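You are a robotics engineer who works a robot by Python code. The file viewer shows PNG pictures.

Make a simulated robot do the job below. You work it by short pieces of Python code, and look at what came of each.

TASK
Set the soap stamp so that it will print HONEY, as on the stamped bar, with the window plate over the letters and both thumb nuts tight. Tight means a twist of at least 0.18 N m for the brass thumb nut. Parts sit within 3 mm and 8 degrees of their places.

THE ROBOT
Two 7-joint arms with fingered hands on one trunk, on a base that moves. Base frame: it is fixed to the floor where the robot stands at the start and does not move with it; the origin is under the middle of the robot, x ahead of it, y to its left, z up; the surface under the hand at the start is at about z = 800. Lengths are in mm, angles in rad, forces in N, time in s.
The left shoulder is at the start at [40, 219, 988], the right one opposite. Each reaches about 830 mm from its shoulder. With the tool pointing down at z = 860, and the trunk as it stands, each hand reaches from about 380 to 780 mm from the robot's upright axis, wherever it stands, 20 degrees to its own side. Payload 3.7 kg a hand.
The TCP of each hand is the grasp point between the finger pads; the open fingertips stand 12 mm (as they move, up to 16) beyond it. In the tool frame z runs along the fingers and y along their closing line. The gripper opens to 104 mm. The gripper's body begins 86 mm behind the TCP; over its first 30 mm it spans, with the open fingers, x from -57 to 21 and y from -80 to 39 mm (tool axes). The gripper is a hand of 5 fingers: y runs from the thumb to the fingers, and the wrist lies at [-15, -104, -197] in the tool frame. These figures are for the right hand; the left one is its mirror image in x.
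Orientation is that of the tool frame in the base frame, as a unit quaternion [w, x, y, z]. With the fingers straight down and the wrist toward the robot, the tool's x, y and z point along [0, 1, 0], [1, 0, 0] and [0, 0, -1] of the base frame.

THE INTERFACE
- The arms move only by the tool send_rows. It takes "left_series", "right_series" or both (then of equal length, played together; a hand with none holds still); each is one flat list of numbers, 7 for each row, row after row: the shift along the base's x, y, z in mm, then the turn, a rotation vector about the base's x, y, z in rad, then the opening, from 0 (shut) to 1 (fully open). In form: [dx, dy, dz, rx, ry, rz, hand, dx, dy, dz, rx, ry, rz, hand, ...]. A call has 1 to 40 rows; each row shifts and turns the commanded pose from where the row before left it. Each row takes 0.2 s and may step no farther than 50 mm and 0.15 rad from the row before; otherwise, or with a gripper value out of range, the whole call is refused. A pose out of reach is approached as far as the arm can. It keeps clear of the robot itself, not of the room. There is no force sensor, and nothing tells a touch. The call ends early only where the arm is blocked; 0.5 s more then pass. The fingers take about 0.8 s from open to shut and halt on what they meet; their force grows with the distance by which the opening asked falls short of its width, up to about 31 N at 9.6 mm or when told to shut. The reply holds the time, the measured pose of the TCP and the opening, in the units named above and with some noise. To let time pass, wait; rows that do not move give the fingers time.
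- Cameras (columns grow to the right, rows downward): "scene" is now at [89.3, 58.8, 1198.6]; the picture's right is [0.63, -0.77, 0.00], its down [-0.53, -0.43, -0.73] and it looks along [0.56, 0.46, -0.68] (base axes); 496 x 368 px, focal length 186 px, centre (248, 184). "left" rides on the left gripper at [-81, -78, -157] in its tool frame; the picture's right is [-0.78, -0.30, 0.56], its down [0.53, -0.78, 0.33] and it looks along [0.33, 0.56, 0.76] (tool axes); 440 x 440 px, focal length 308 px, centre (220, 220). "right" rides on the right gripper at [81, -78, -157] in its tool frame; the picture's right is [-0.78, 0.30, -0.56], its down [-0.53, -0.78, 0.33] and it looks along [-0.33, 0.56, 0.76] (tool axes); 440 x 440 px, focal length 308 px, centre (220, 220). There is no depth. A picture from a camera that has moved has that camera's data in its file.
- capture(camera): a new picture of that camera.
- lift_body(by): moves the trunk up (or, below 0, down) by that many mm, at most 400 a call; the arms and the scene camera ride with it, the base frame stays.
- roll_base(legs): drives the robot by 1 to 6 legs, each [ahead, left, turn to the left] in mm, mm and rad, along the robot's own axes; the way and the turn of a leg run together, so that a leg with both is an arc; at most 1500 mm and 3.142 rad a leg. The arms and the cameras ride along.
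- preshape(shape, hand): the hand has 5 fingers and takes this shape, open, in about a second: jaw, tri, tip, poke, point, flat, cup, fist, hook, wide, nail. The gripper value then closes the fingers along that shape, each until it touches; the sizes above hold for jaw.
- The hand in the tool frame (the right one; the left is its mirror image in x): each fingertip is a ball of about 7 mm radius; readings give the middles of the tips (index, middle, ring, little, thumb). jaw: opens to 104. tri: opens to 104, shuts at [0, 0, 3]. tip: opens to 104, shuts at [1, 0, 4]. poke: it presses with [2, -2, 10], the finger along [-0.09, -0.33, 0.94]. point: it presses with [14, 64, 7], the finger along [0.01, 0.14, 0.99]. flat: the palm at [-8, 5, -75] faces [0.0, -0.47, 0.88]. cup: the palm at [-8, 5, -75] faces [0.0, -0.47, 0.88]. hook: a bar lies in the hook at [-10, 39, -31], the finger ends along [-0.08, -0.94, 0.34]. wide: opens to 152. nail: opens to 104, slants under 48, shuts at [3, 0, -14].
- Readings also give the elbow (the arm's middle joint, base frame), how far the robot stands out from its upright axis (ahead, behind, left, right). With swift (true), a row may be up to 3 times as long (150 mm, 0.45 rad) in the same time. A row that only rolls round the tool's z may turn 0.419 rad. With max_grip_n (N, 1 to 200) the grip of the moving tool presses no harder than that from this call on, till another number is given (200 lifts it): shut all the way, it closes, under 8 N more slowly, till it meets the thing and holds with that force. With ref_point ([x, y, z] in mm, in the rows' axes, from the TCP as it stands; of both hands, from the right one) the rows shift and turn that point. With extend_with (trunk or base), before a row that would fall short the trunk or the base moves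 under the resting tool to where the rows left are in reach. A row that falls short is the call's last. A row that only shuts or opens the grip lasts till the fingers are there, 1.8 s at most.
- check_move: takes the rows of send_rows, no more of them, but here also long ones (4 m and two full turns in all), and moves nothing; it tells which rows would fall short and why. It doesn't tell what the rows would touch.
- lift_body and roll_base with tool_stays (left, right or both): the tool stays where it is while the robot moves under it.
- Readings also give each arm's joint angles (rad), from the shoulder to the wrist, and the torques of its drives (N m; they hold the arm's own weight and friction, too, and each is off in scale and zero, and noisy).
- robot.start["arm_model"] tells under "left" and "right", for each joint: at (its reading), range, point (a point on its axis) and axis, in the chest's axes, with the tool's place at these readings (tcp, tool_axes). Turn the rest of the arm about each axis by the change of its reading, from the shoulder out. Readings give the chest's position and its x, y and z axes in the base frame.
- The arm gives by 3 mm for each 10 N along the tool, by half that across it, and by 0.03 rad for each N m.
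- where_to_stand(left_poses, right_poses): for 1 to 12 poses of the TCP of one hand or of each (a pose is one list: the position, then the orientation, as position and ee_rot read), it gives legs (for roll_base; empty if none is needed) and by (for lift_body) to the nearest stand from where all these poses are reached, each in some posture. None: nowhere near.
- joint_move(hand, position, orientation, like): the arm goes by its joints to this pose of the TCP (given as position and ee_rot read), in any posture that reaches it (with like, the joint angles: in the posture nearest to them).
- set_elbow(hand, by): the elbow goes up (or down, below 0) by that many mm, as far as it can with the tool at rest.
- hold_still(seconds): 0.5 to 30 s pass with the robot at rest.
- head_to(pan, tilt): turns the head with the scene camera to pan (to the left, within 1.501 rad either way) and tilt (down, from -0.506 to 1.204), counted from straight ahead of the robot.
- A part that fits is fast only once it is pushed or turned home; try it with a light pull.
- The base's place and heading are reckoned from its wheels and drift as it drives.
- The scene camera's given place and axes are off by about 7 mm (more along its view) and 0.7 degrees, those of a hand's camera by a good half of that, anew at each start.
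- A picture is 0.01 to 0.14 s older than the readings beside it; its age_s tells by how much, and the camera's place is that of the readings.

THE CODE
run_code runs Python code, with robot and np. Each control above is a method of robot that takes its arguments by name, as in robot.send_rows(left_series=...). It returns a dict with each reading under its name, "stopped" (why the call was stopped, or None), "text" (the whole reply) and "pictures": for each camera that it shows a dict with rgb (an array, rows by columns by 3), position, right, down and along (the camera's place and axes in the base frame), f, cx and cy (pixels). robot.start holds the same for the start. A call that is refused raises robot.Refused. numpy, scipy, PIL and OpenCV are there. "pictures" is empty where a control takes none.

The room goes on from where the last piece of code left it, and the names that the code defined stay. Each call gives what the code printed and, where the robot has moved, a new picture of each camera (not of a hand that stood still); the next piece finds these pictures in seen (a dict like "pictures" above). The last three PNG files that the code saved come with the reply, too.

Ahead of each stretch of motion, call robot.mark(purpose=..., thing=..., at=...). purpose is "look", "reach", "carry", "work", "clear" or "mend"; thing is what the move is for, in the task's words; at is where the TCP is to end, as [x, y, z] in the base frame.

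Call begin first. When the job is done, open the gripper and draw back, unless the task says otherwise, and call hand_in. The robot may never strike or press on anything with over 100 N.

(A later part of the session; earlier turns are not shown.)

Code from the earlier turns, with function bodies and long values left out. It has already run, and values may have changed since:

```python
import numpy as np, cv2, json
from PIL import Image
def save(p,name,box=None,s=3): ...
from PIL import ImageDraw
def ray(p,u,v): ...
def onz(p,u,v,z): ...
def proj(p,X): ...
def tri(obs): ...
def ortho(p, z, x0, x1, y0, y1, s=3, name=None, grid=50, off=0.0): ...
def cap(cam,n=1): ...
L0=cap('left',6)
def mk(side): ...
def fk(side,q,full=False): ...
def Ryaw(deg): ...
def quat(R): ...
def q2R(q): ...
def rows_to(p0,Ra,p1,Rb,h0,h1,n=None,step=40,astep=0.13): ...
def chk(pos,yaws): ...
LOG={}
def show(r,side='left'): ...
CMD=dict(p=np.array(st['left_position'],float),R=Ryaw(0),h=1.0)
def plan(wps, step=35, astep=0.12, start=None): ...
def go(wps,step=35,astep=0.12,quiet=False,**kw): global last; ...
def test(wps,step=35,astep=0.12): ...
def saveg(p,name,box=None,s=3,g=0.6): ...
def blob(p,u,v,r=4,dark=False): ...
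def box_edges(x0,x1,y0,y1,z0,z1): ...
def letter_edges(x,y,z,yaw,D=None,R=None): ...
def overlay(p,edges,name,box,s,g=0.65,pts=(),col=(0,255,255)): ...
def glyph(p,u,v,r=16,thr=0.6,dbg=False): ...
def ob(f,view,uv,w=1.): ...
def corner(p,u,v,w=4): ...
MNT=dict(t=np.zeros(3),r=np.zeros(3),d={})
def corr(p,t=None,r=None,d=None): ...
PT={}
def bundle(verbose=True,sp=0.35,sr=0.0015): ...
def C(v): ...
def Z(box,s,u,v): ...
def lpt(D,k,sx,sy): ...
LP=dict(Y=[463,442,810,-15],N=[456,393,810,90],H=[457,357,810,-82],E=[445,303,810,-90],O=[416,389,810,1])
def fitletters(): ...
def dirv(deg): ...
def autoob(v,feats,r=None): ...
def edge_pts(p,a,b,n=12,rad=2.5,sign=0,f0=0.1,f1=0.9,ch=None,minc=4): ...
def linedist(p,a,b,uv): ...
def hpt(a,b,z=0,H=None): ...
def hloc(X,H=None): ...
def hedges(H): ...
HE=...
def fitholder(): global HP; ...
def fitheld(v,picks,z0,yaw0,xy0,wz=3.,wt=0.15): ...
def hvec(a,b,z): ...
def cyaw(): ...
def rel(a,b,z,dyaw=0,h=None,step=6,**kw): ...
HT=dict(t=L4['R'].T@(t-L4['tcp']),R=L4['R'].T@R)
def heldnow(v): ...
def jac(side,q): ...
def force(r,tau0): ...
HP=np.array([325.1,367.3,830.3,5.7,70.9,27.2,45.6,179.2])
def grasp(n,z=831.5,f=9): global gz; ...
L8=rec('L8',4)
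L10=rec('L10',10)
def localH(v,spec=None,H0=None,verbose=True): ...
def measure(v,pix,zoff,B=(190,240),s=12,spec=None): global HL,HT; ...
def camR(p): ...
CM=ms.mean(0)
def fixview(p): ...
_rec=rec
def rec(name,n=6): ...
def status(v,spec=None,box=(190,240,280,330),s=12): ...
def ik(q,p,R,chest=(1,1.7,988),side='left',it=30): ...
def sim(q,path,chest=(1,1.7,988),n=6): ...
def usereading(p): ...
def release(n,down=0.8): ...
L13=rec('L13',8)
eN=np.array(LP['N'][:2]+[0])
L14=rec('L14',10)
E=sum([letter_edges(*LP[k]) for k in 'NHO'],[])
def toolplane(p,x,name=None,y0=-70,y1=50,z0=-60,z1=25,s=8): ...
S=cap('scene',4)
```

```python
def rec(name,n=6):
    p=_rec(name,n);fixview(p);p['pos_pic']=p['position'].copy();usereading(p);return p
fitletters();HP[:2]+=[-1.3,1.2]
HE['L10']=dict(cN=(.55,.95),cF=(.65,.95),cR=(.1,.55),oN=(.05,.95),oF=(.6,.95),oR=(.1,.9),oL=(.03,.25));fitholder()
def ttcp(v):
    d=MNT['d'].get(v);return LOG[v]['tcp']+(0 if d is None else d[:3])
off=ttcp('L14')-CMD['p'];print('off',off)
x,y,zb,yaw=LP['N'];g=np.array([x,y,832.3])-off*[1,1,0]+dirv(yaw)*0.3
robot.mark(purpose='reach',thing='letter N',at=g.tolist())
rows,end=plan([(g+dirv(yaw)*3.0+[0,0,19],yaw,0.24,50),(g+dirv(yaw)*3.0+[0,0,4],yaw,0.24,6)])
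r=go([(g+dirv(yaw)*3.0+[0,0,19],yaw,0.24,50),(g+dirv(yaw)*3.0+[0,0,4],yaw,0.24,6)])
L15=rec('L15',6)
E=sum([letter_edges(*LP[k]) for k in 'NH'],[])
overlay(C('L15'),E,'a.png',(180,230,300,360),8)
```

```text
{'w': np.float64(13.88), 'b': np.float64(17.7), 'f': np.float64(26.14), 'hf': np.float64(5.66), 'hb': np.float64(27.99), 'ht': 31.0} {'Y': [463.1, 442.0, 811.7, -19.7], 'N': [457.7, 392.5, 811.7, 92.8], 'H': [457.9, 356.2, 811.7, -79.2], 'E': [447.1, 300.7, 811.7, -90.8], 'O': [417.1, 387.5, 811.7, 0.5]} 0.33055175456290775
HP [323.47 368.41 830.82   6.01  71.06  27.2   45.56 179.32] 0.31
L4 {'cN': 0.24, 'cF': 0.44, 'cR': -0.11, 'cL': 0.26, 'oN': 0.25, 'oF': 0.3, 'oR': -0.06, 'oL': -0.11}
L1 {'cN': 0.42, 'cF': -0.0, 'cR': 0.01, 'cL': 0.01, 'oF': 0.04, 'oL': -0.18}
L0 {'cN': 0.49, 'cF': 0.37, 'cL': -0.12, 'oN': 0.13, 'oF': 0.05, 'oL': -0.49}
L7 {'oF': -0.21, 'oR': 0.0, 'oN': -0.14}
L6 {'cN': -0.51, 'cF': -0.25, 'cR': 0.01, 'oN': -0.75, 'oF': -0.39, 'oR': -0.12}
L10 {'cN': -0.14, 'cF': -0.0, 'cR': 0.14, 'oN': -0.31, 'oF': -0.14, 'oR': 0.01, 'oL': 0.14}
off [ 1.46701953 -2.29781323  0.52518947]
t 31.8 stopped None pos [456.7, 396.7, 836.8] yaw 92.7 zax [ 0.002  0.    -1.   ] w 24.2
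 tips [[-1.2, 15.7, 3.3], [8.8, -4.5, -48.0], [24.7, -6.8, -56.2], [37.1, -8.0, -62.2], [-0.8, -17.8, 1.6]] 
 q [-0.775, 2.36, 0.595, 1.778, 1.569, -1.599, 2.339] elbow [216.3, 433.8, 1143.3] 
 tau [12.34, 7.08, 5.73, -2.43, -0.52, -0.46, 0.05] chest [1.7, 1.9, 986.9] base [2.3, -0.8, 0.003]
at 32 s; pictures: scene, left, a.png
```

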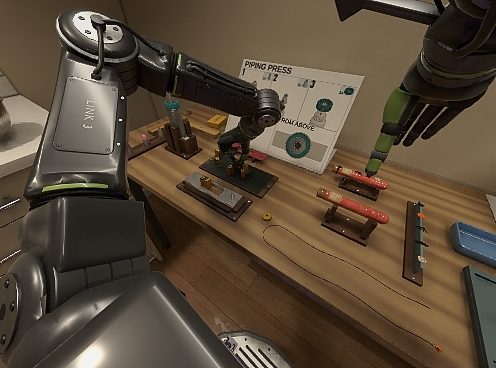

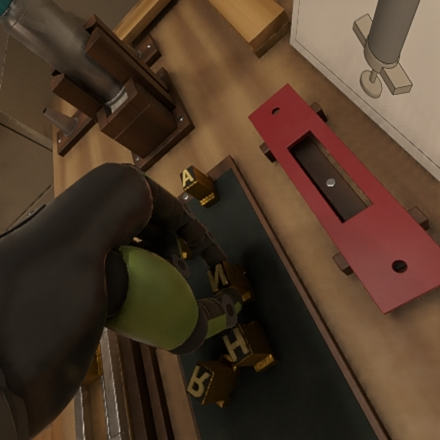

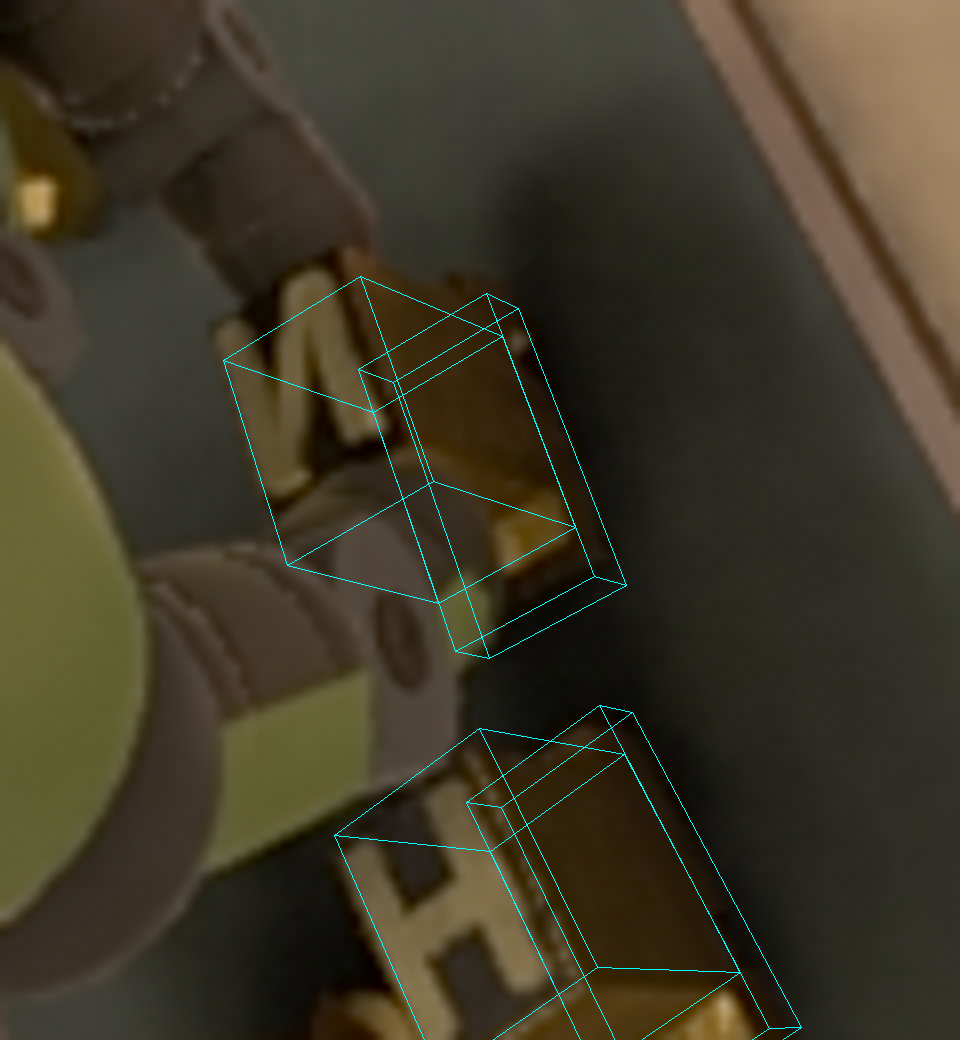

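```python
p0=CMD['p'].copy()
r=go([(p0+[0,0,-4.6],None,0.24,2.4),(None,None,0.0)],max_grip_n=9)
L16=rec('L16',4);gz=L16['tcp'][2]-LP['N'][2];print('gz',gz)
robot.mark(purpose='carry',thing='letter N',at=hpt(0,0,15).tolist())
g=CMD['p'].copy()
r=go([(g+[0,0,10],None,0,5)])
L17=rec('L17',4)
saveg(L16,'a.png',(180,230,300,360),8);saveg(L17,'b.png',(180,230,300,360),8)
```

```text
t 33.3 stopped None pos [458.0, 397.0, 832.2] yaw 92.7 zax [ 0.  0. -1.] w 10.6
 tips [[-0.4, 13.2, 4.4], [8.0, -4.0, -52.4], [24.4, -6.6, -59.8], [35.6, -7.5, -65.1], [-0.3, -14.8, 3.1]] 
 q [-0.784, 2.36, 0.592, 1.782, 1.566, -1.59, 2.347] elbow [218.2, 436.2, 1142.8] 
 tau [13.0, 7.09, 5.91, -2.32, -0.55, -0.6, 0.03] chest [1.8, 2.0, 986.9] base [2.3, -0.8, 0.003]
gz 20.51795176324424
t 34.2 stopped None pos [457.8, 396.5, 843.1] yaw 92.7 zax [ 0.  0. -1.] w 10.7
 tips [[-0.4, 13.2, 4.4], [7.8, -2.5, -58.1], [24.8, -6.3, -64.5], [36.3, -5.8, -70.0], [-0.3, -14.8, 3.1]] 
 q [-0.761, 2.36, 0.595, 1.778, 1.576, -1.607, 2.328] elbow [214.2, 435.0, 1144.0] 
 tau [13.42, 6.6, 6.19, -1.96, -0.53, -0.67, -0.03] chest [1.8, 2.1, 986.9] base [2.3, -0.8, 0.003]
at 34 s; pictures: scene, left, a.png, b.png
```

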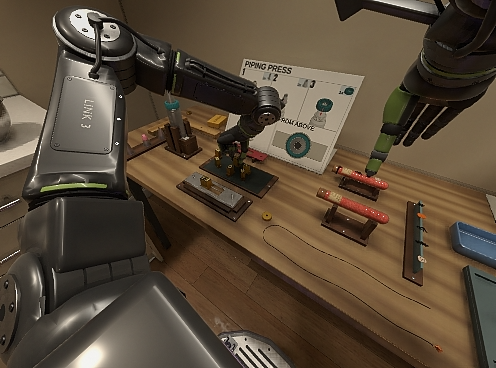

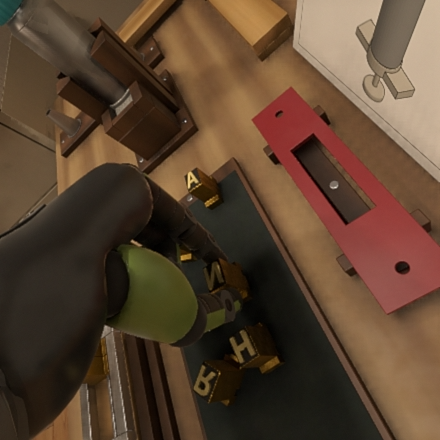

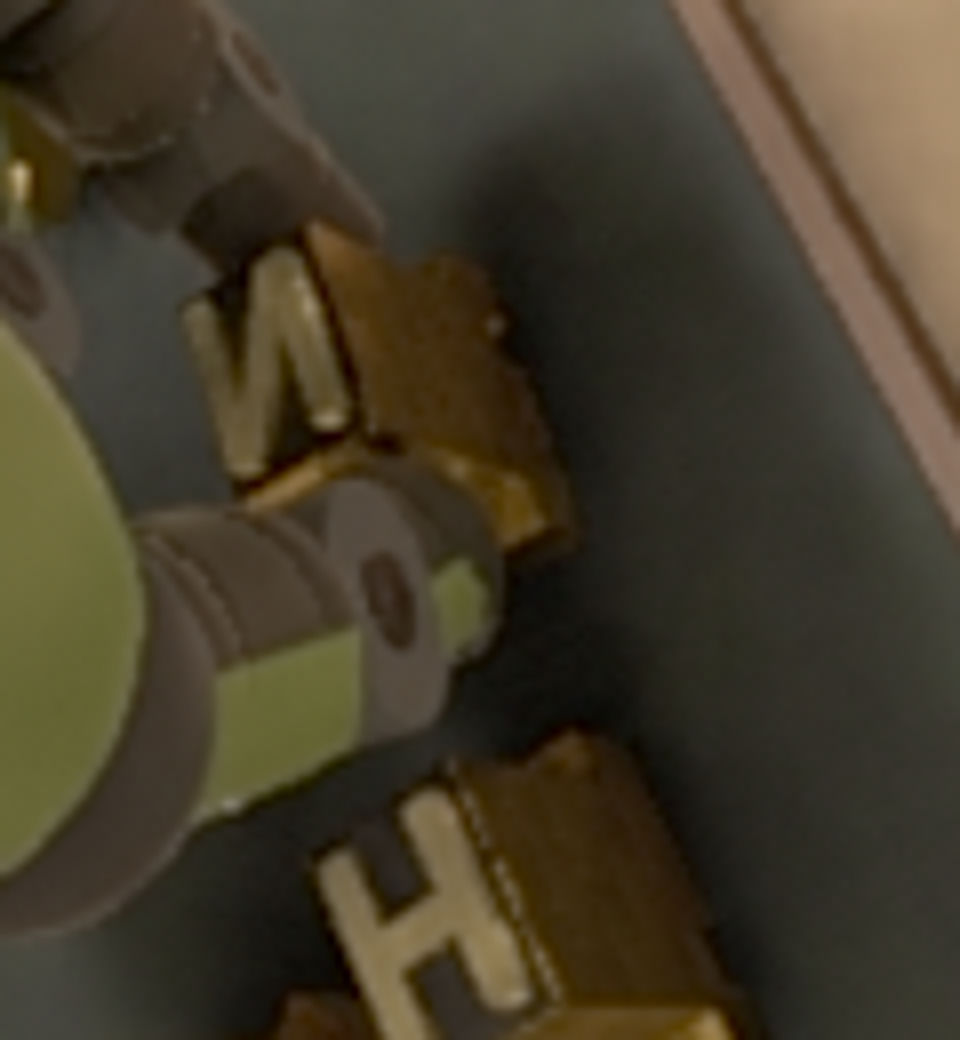

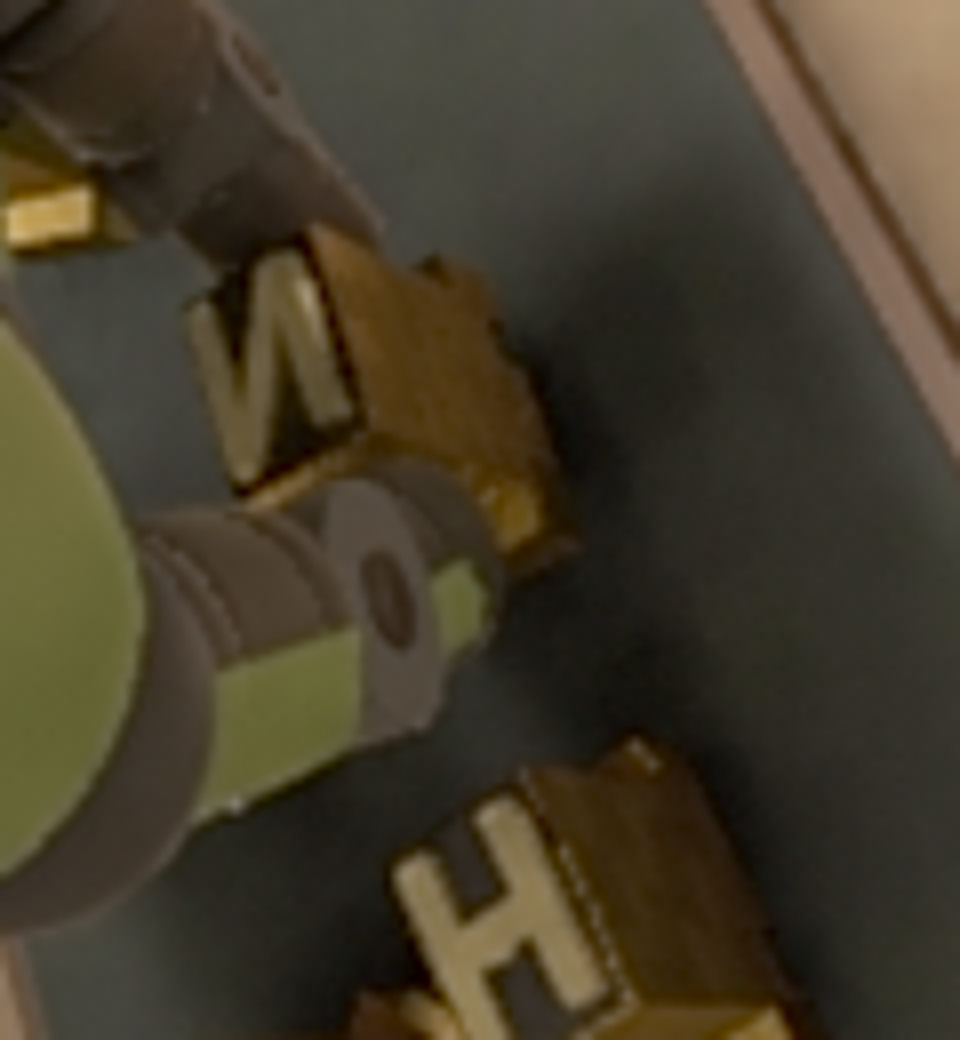

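```python
def carry(b,yaw0,zh=6.5):
    g=CMD['p'].copy();g[2]=874
    tgt=hpt(0,b,zh+gz)+[0,1.0,-1.5]
    dy=np.clip(HP[3]-yaw0,-4,4)
    return go([(g,yaw0+dy,0,30),(tgt+hvec(12,-3,24),HP[3]+np.sign(yaw0-HP[3])*min(12,abs(yaw0-HP[3])*.15),0,35),(tgt+hvec(1,-1,12),HP[3],0,12),(tgt,HP[3],0,7)],astep=0.13)
r=carry(-3.5,92.8)
L18=rec('L18',10)
saveg(L18,'a.png',(130,180,400,400),4,0.7)
saveg(L18,'b.png',(190,240,280,330),12,0.6)
```

```text
t 37.9 stopped None pos [325.0, 364.6, 857.7] yaw 6.1 zax [-0.001  0.001 -1.   ] w 10.8
 tips [[-0.4, 13.2, 4.4], [7.9, -2.9, -58.5], [25.3, -4.5, -66.6], [36.3, -5.8, -70.0], [-0.3, -14.8, 3.1]] 
 q [-0.113, 1.168, 0.681, 2.464, 1.243, -1.761, 0.679] elbow [42.8, 514.4, 874.0] 
 tau [4.82, 14.12, 5.2, -0.51, -0.51, 0.69, 0.06] chest [1.2, 2.1, 988.3] base [2.3, -0.8, 0.003]
at 38 s; pictures: scene, left, a.png, b.png
```

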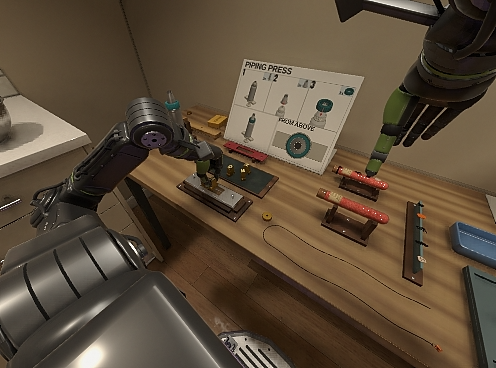

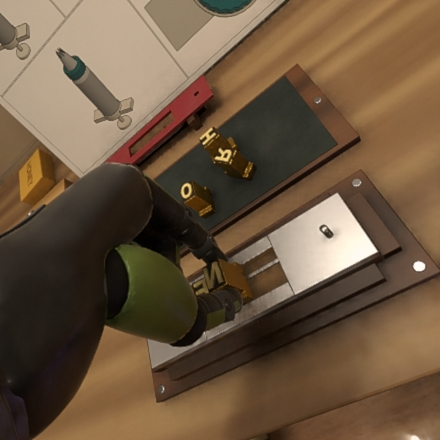

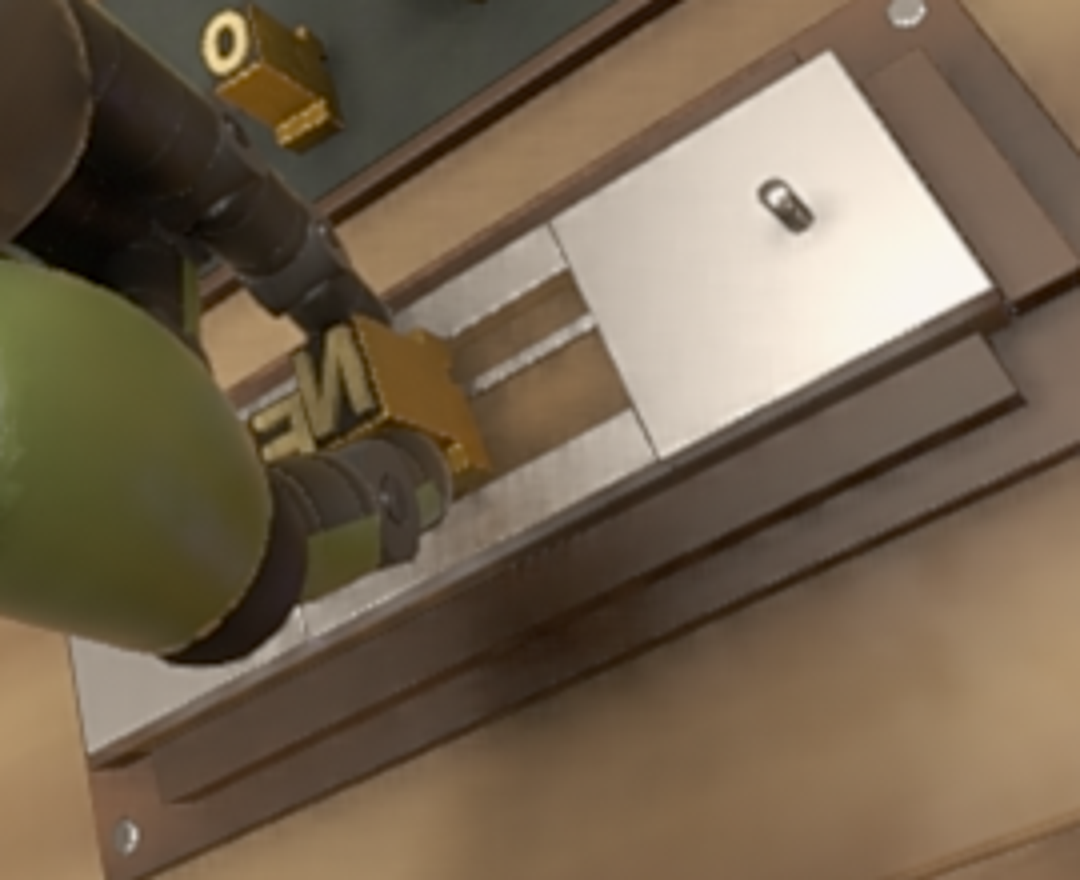

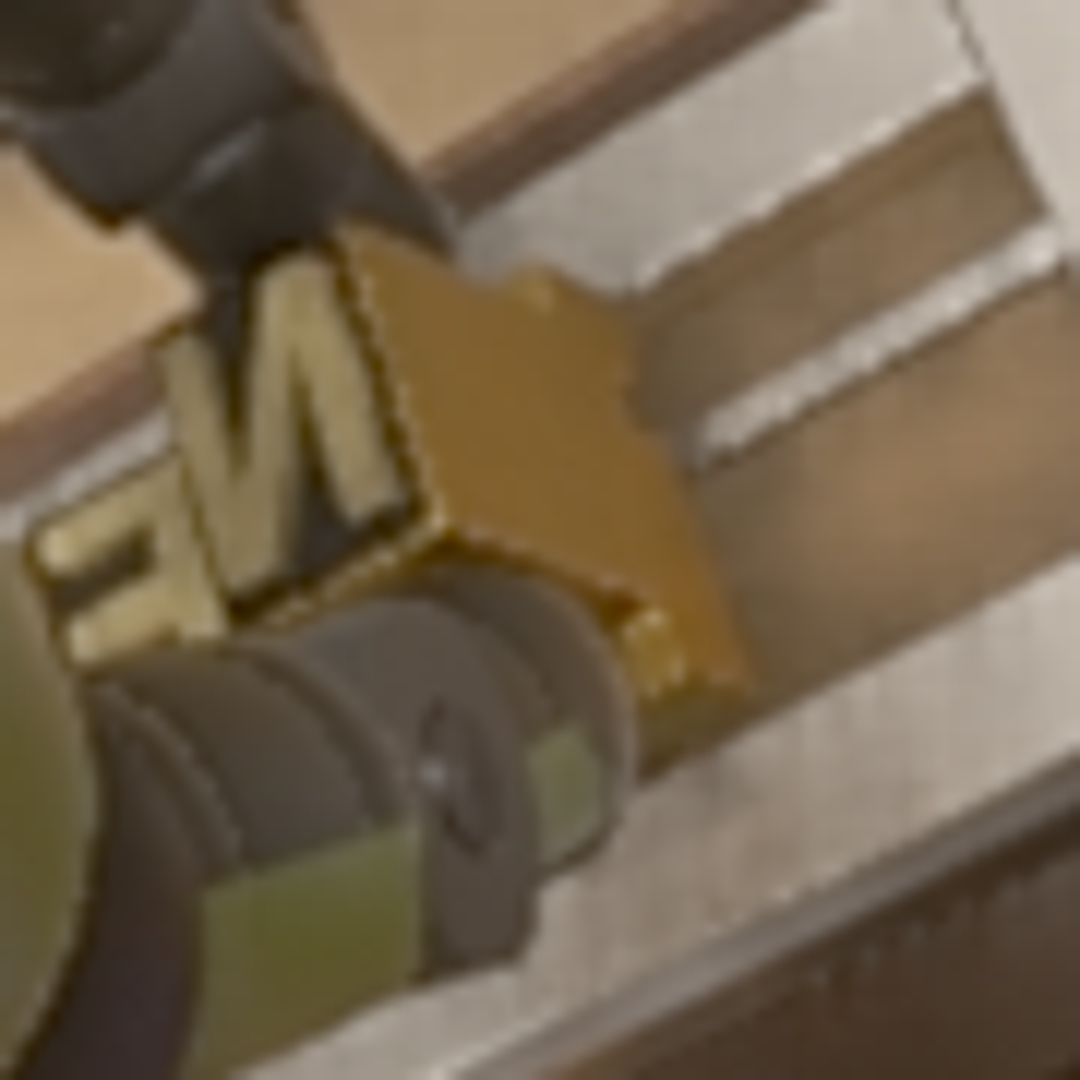

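```python
SP=dict(cN=(.7,.97),cF=(.72,.97),cR=(.1,.55),oN=(.05,.95),oF=(.62,.95),oR=(.1,.9),oL=(.03,.25))
t,R=measure('L18',[('t',1,-1,345,218),('t',-1,-1,448,523),('t',-1,1,232,635),('o',1,-1,540,262),('i',-1,-1,652,603),('o',-1,-1,688,668),('b',-1,-1,755,693),('b',1,-1,598,295)],gz,spec=SP)
print('E for reference');_HT=HT
gzE=L8['tcp'][2]-LP['E'][2]
measure('L10',[('t',1,-1,368,208),('t',-1,-1,468,525),('t',-1,1,250,640),('o',1,-1,562,258),('i',-1,-1,672,603),('o',-1,-1,703,672),('b',-1,-1,778,697),('b',1,-1,615,292)],gzE)
status('L11');status('L12')
HT=_HT;e=status('L18',SP)
```

```text
L18 local holder [324.54 368.07 830.85   5.73] {'cN': 0.0, 'cF': 0.13, 'cR': 0.01, 'oN': -0.06, 'oF': -0.12, 'oR': 0.01, 'oL': 0.02}
bottom [323.95 364.66 836.83] in holder [ 0.08 -3.78  6.01] yaw/tilts [6.7 0.9 2. ] res [ 0.  -0.4 -0.1 -0.8 -0.3  0.8  0.1 -0.1  1.5  0.1  0.7  0.7 -0.7  0.2
 -0.5 -0.7]
LOCAL bottom [-0.92 -3.34  5.98] top [ 0.05 -3.74 33.95] dyaw 0.97 tool [ 0.12 -1.03 20.88]
E for reference
L10 local holder [323.71 368.37 830.71   5.81] {'cN': 0.0, 'cF': 0.18, 'cR': 0.13, 'oN': -0.11, 'oF': -0.13, 'oR': -0.11, 'oL': -0.01}
bottom [322.86 374.38 839.31] in holder [0.02 6.01 8.49] yaw/tilts [5.8 1.1 1.8] res [ 0.   0.2 -0.  -0.8 -0.4  0.1  0.  -0.   1.3  0.2  0.9  0.5 -1.2  0.
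 -0.3 -0.7]
LOCAL bottom [-0.23  6.06  8.59] top [ 0.66  5.53 36.57] dyaw -0.01 tool [-0.23 -2.27 20.39]
L11 local holder [324.84 368.63 829.45   5.74] {'cN': -0.0, 'cF': 0.13, 'cR': -0.01, 'oN': 0.01, 'oF': -0.12, 'oR': -0.02, 'oL': 0.0}
held at [-0.51  9.58 -4.54]
L12 local holder [324.2  368.84 830.53   5.88] {'cN': 0.0, 'cF': 0.13, 'cR': 0.06, 'oN': -0.13, 'oF': -0.05, 'oR': -0.01, 'oL': 0.0}
held at [-0.45 15.76 -5.32]
L18 local holder [324.54 368.07 830.85   5.73] {'cN': 0.0, 'cF': 0.13, 'cR': 0.01, 'oN': -0.06, 'oF': -0.12, 'oR': 0.01, 'oL': 0.02}
held at [-0.92 -3.34  5.98]
at 38 s; pictures: a.png, b.png
```

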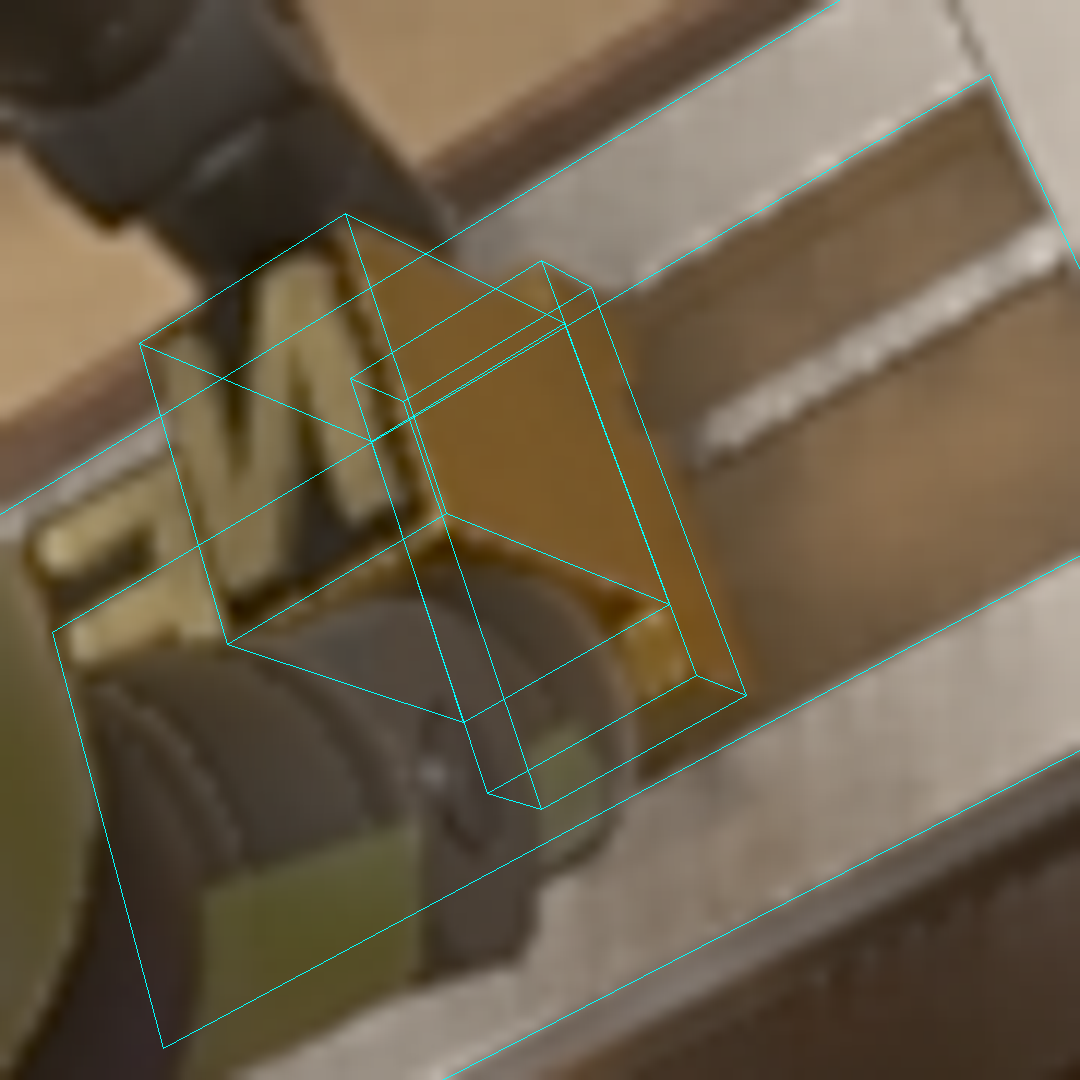

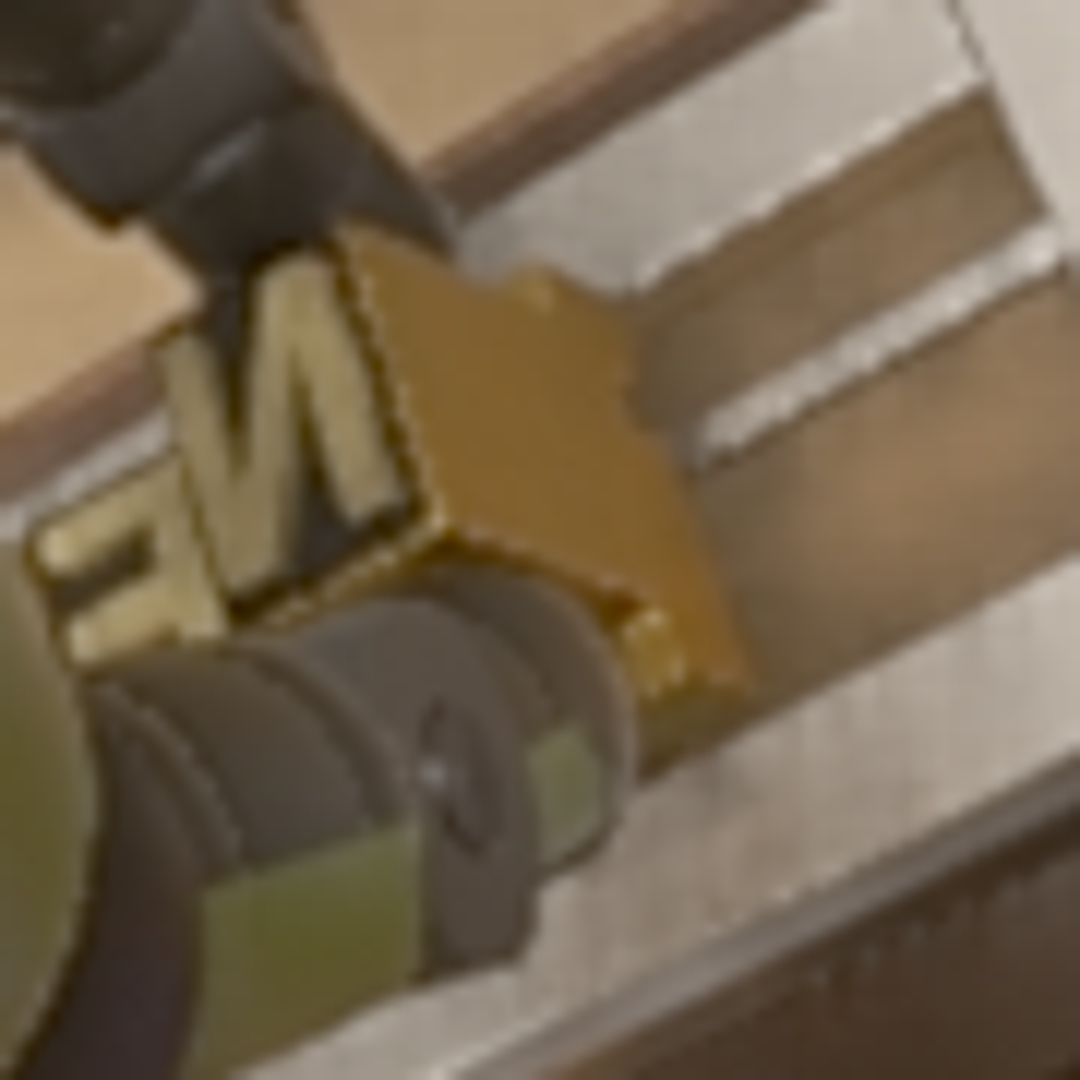

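```python
tau0=np.array(last['left_joint torques']);p0=CMD['p'].copy()
r=go([(p0+hvec(0.5,1.5,-3.5),cyaw()-0.7,0,4),(p0+hvec(0.5,1.5,-9.8),None,0,2.2)])
print(force(r,tau0))
L19=rec('L19',8);e=status('L19',SP)
```

```text
t 38.9 stopped None pos [324.8, 365.6, 847.0] yaw 5.3 zax [-0.001 -0.001 -1.   ] w 10.8
 tips [[-0.4, 13.2, 4.4], [7.9, -2.9, -58.5], [25.3, -4.5, -66.6], [36.3, -5.8, -70.0], [-0.3, -14.8, 3.1]] 
 q [-0.138, 1.133, 0.679, 2.466, 1.213, -1.747, 0.642] elbow [38.8, 509.9, 864.2] 
 tau [4.02, 12.62, 5.42, 0.09, -0.54, 0.7, 0.01] chest [1.2, 2.1, 988.3] base [2.3, -0.8, 0.003]
[-0.2 -1.4 -1.6]
L19 local holder [323.77 368.43 829.61   5.92] {'cN': -0.01, 'cF': 0.12, 'cR': -0.13, 'oN': 0.03, 'oF': -0.12, 'oR': 0.01, 'oL': 0.11}
held at [-0.31 -2.82 -3.48]
at 39 s; pictures: scene, left, a.png, b.png
```

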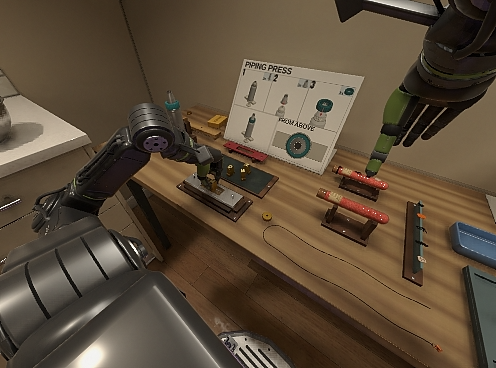

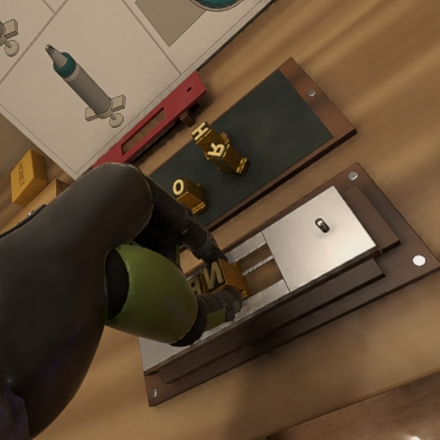

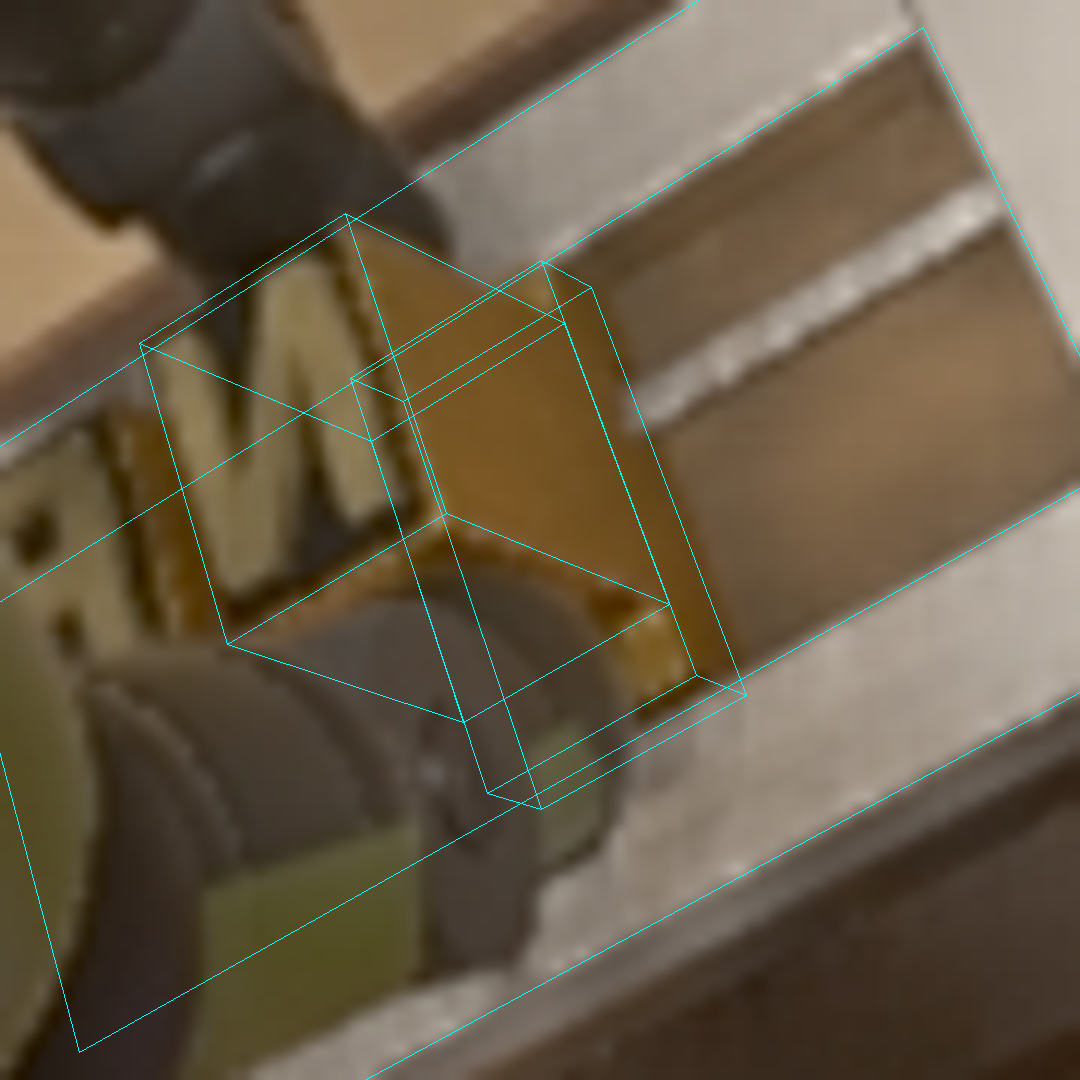

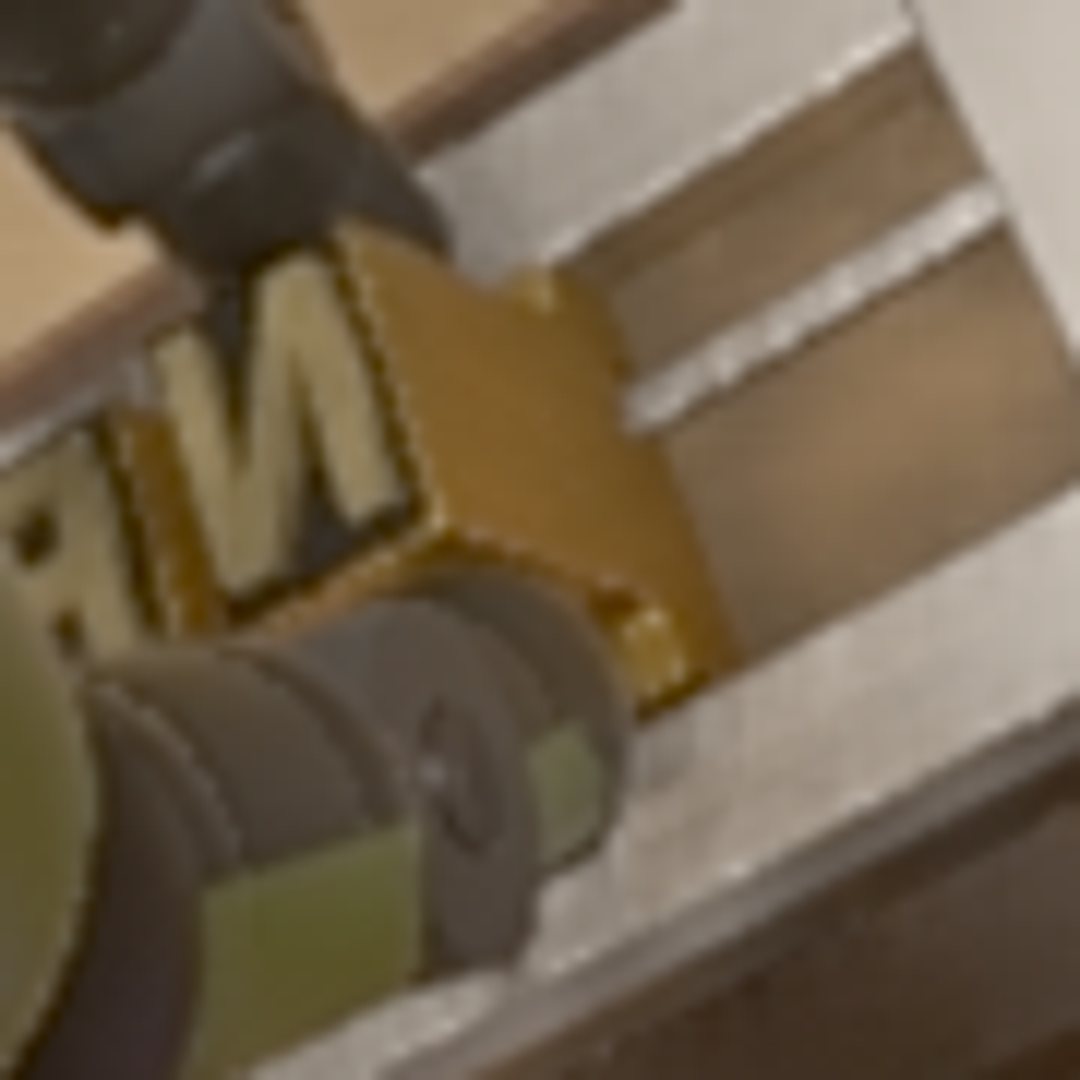

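```python
tau0=np.array(last['left_joint torques'])
r=rel(0,4.3,-0.6,step=1.6);print(force(r,tau0))
L20=rec('L20',8);e=status('L20',SP)
```

```text
t 39.8 stopped None pos [324.4, 370.8, 845.6] yaw 5.3 zax [-0.001 -0.004 -1.   ] w 10.8
 tips [[-0.4, 13.2, 4.4], [7.9, -2.9, -58.5], [25.3, -4.5, -66.6], [36.3, -5.8, -70.0], [-0.3, -14.8, 3.1]] 
 q [-0.147, 1.115, 0.696, 2.457, 1.211, -1.754, 0.616] elbow [35.3, 511.0, 861.4] 
 tau [3.5, 12.69, 5.92, -0.13, -0.61, 0.45, -0.04] chest [1.2, 2.0, 988.3] base [2.3, -0.8, 0.003]
[-1.6  1.7  0.1]
L20 local holder [323.47 369.48 829.15   5.84] {'cN': 0.0, 'cF': 0.13, 'cR': -0.13, 'oN': -0.0, 'oF': -0.12, 'oR': 0.1, 'oL': 0.08}
held at [ 0.    1.31 -4.42]
at 40 s; pictures: scene, left, a.png, b.png
```

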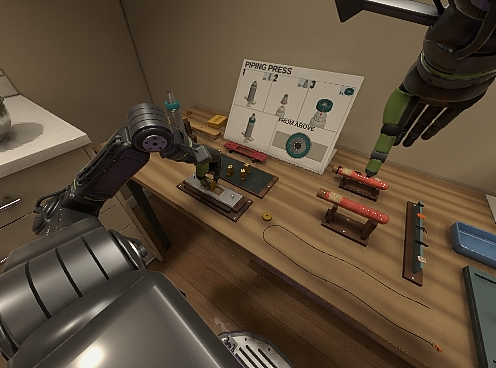

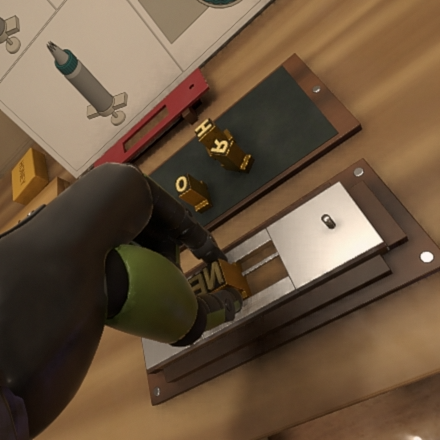

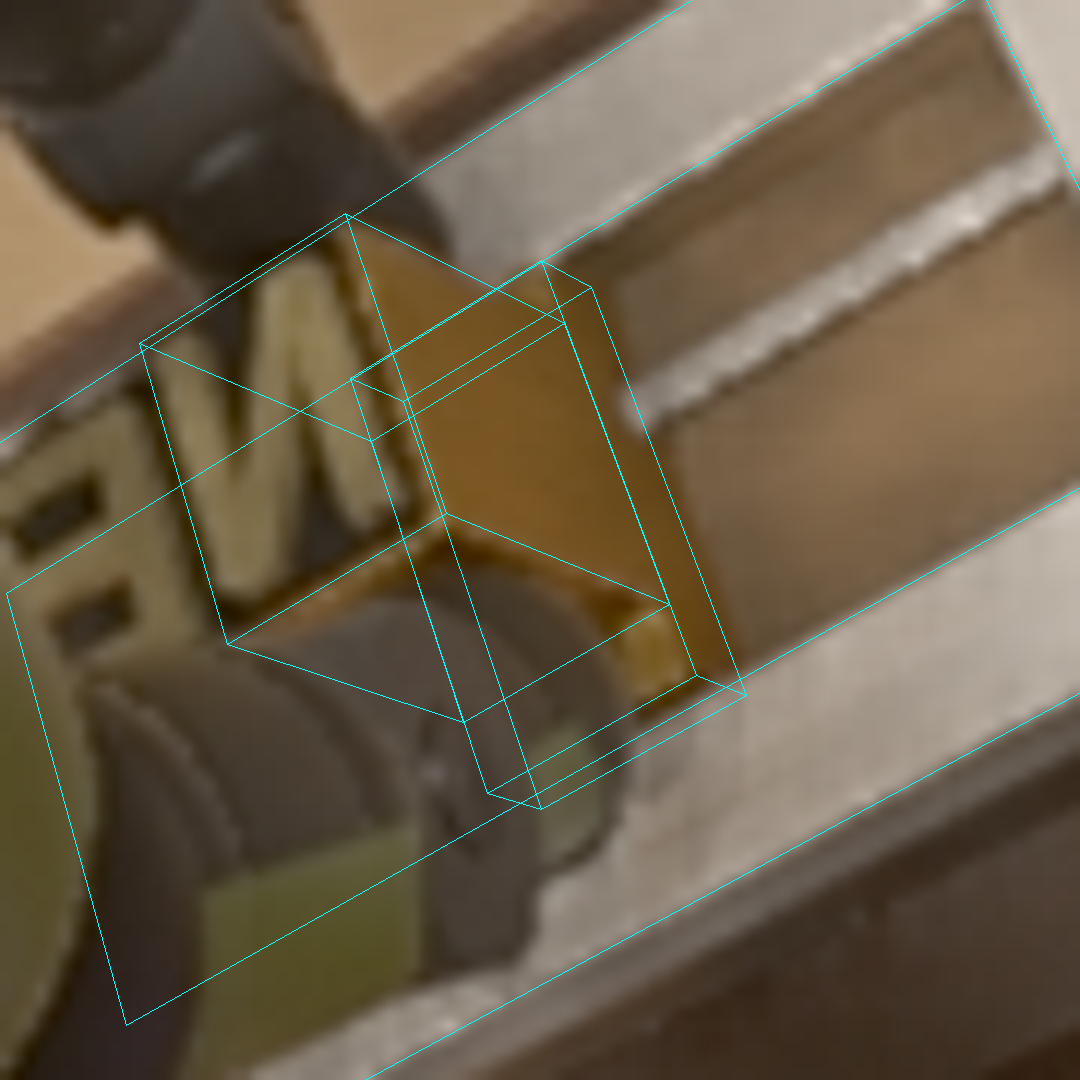

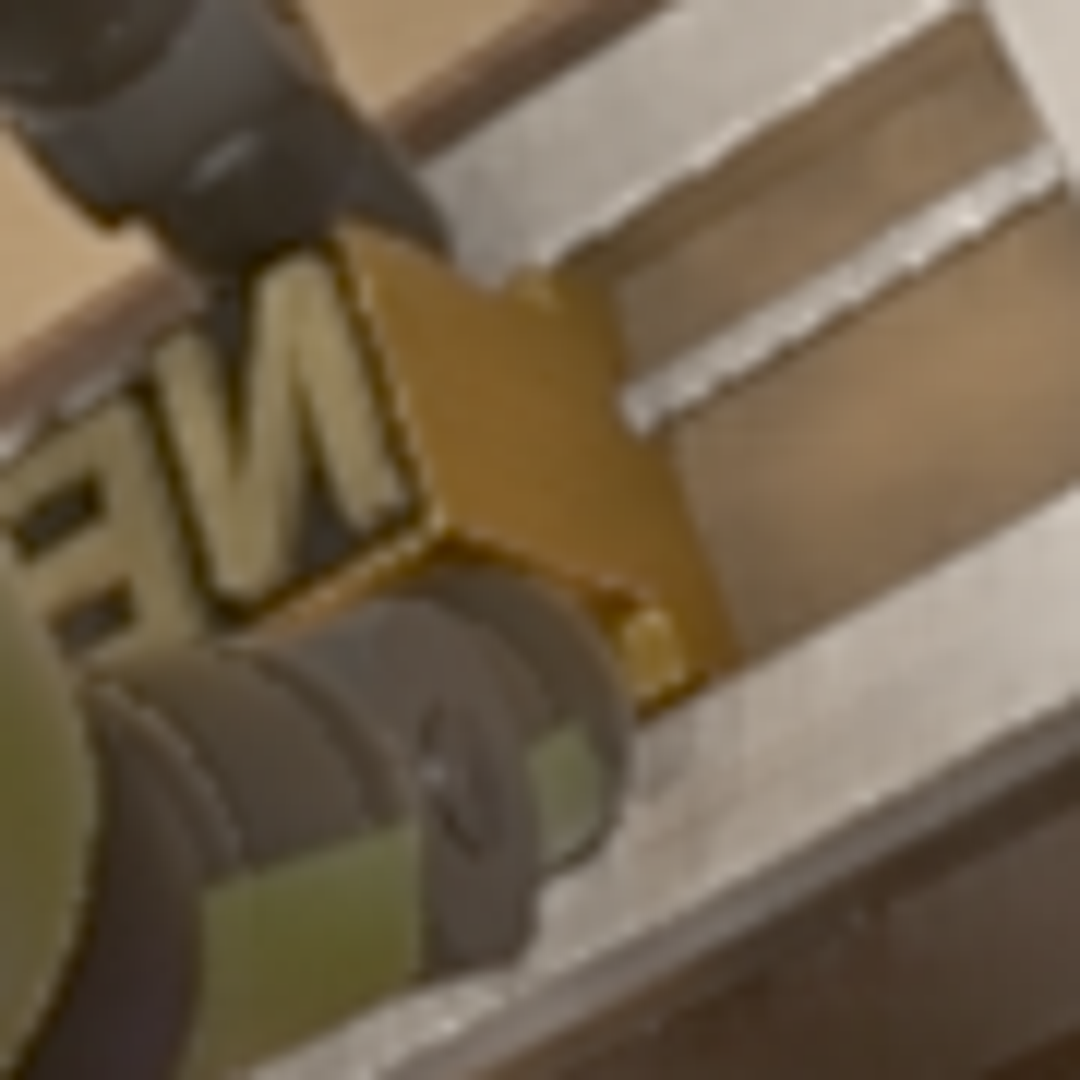

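```python
r=release('N',0.6);L21=rec('L21',8)
eO=np.array(LP['O'][:2]+[0])
robot.mark(purpose='reach',thing='letter O',at=(eO+[0,0,862]).tolist())
r=go([([390,383,880],2,0.34),(eO+[-0.5,1.2,862],0.5,0.34)])
L22=rec('L22',8)
saveg(L21,'a.png',(175,245,295,345),9)
E=sum([letter_edges(*LP[k]) for k in 'HO'],[])
autoob('L22',['gO','gR','phR','msR','hsFR']);bundle(False,sp=.6)
overlay(C('L22'),E,'b.png',(190,180,350,340),6)
print(ttcp('L22')-CMD['p'],PT['gO'])
```

```text
t 42.1 stopped None pos [325.3, 371.7, 879.6] yaw 5.3 zax [-0.001 -0.001 -1.   ] w 32.6
 tips [[-0.2, 23.7, 4.3], [9.0, -4.3, -47.4], [24.9, -6.5, -55.7], [37.2, -9.4, -61.3], [0.7, -25.2, 2.7]] 
 q [-0.068, 1.216, 0.712, 2.423, 1.323, -1.782, 0.665] elbow [48.9, 523.0, 891.5] 
 tau [3.76, 12.7, 5.17, -0.45, -0.45, 0.67, -0.02] chest [1.1, 2.1, 988.3] base [2.3, -0.8, 0.003]
t 43.2 stopped None pos [415.7, 387.4, 860.7] yaw 0.8 zax [-0.006 -0.003 -1.   ] w 32.7
 tips [[-0.2, 23.7, 4.3], [9.0, -4.3, -47.4], [24.9, -6.5, -55.7], [37.2, -9.4, -61.3], [0.7, -25.2, 2.7]] 
 q [-0.051, 1.59, 0.293, 2.119, 1.361, -1.229, 0.606] elbow [61.1, 534.4, 999.1] 
 tau [7.06, 14.57, 8.33, -0.48, -0.46, 0.55, 0.1] chest [1.6, 2.1, 988.3] base [2.3, -0.8, 0.003]
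gO L22 [234.9 281.8] [0.  0.1]
gR L22 [281.6 237.3] [-0.3 -0.2]
phR L22 [221.6 147.7] [-0.7 -0.3]
msR L22 [386.3 159.9] [-0.8 -0.8]
mount [-1.38 -2.35 -3.03] [0.53 0.5  1.13] [ 0.14  0.26 -0.37] [0.13 0.11 0.14]
rms 0.21 [('matFR', 'L0', [0.8, 0.4]), ('matFR', 'L1', [1.2, 0.4]), ('matFR', 'L2', [-1.3, -0.2]), ('matNL', 'L0', [-0.1, 0.8])]
[-0.94013224 -1.35488441 -1.51800312] [416.91755077 387.58927077 841.36082069]
at 43 s; pictures: scene, left, a.png, b.png
```

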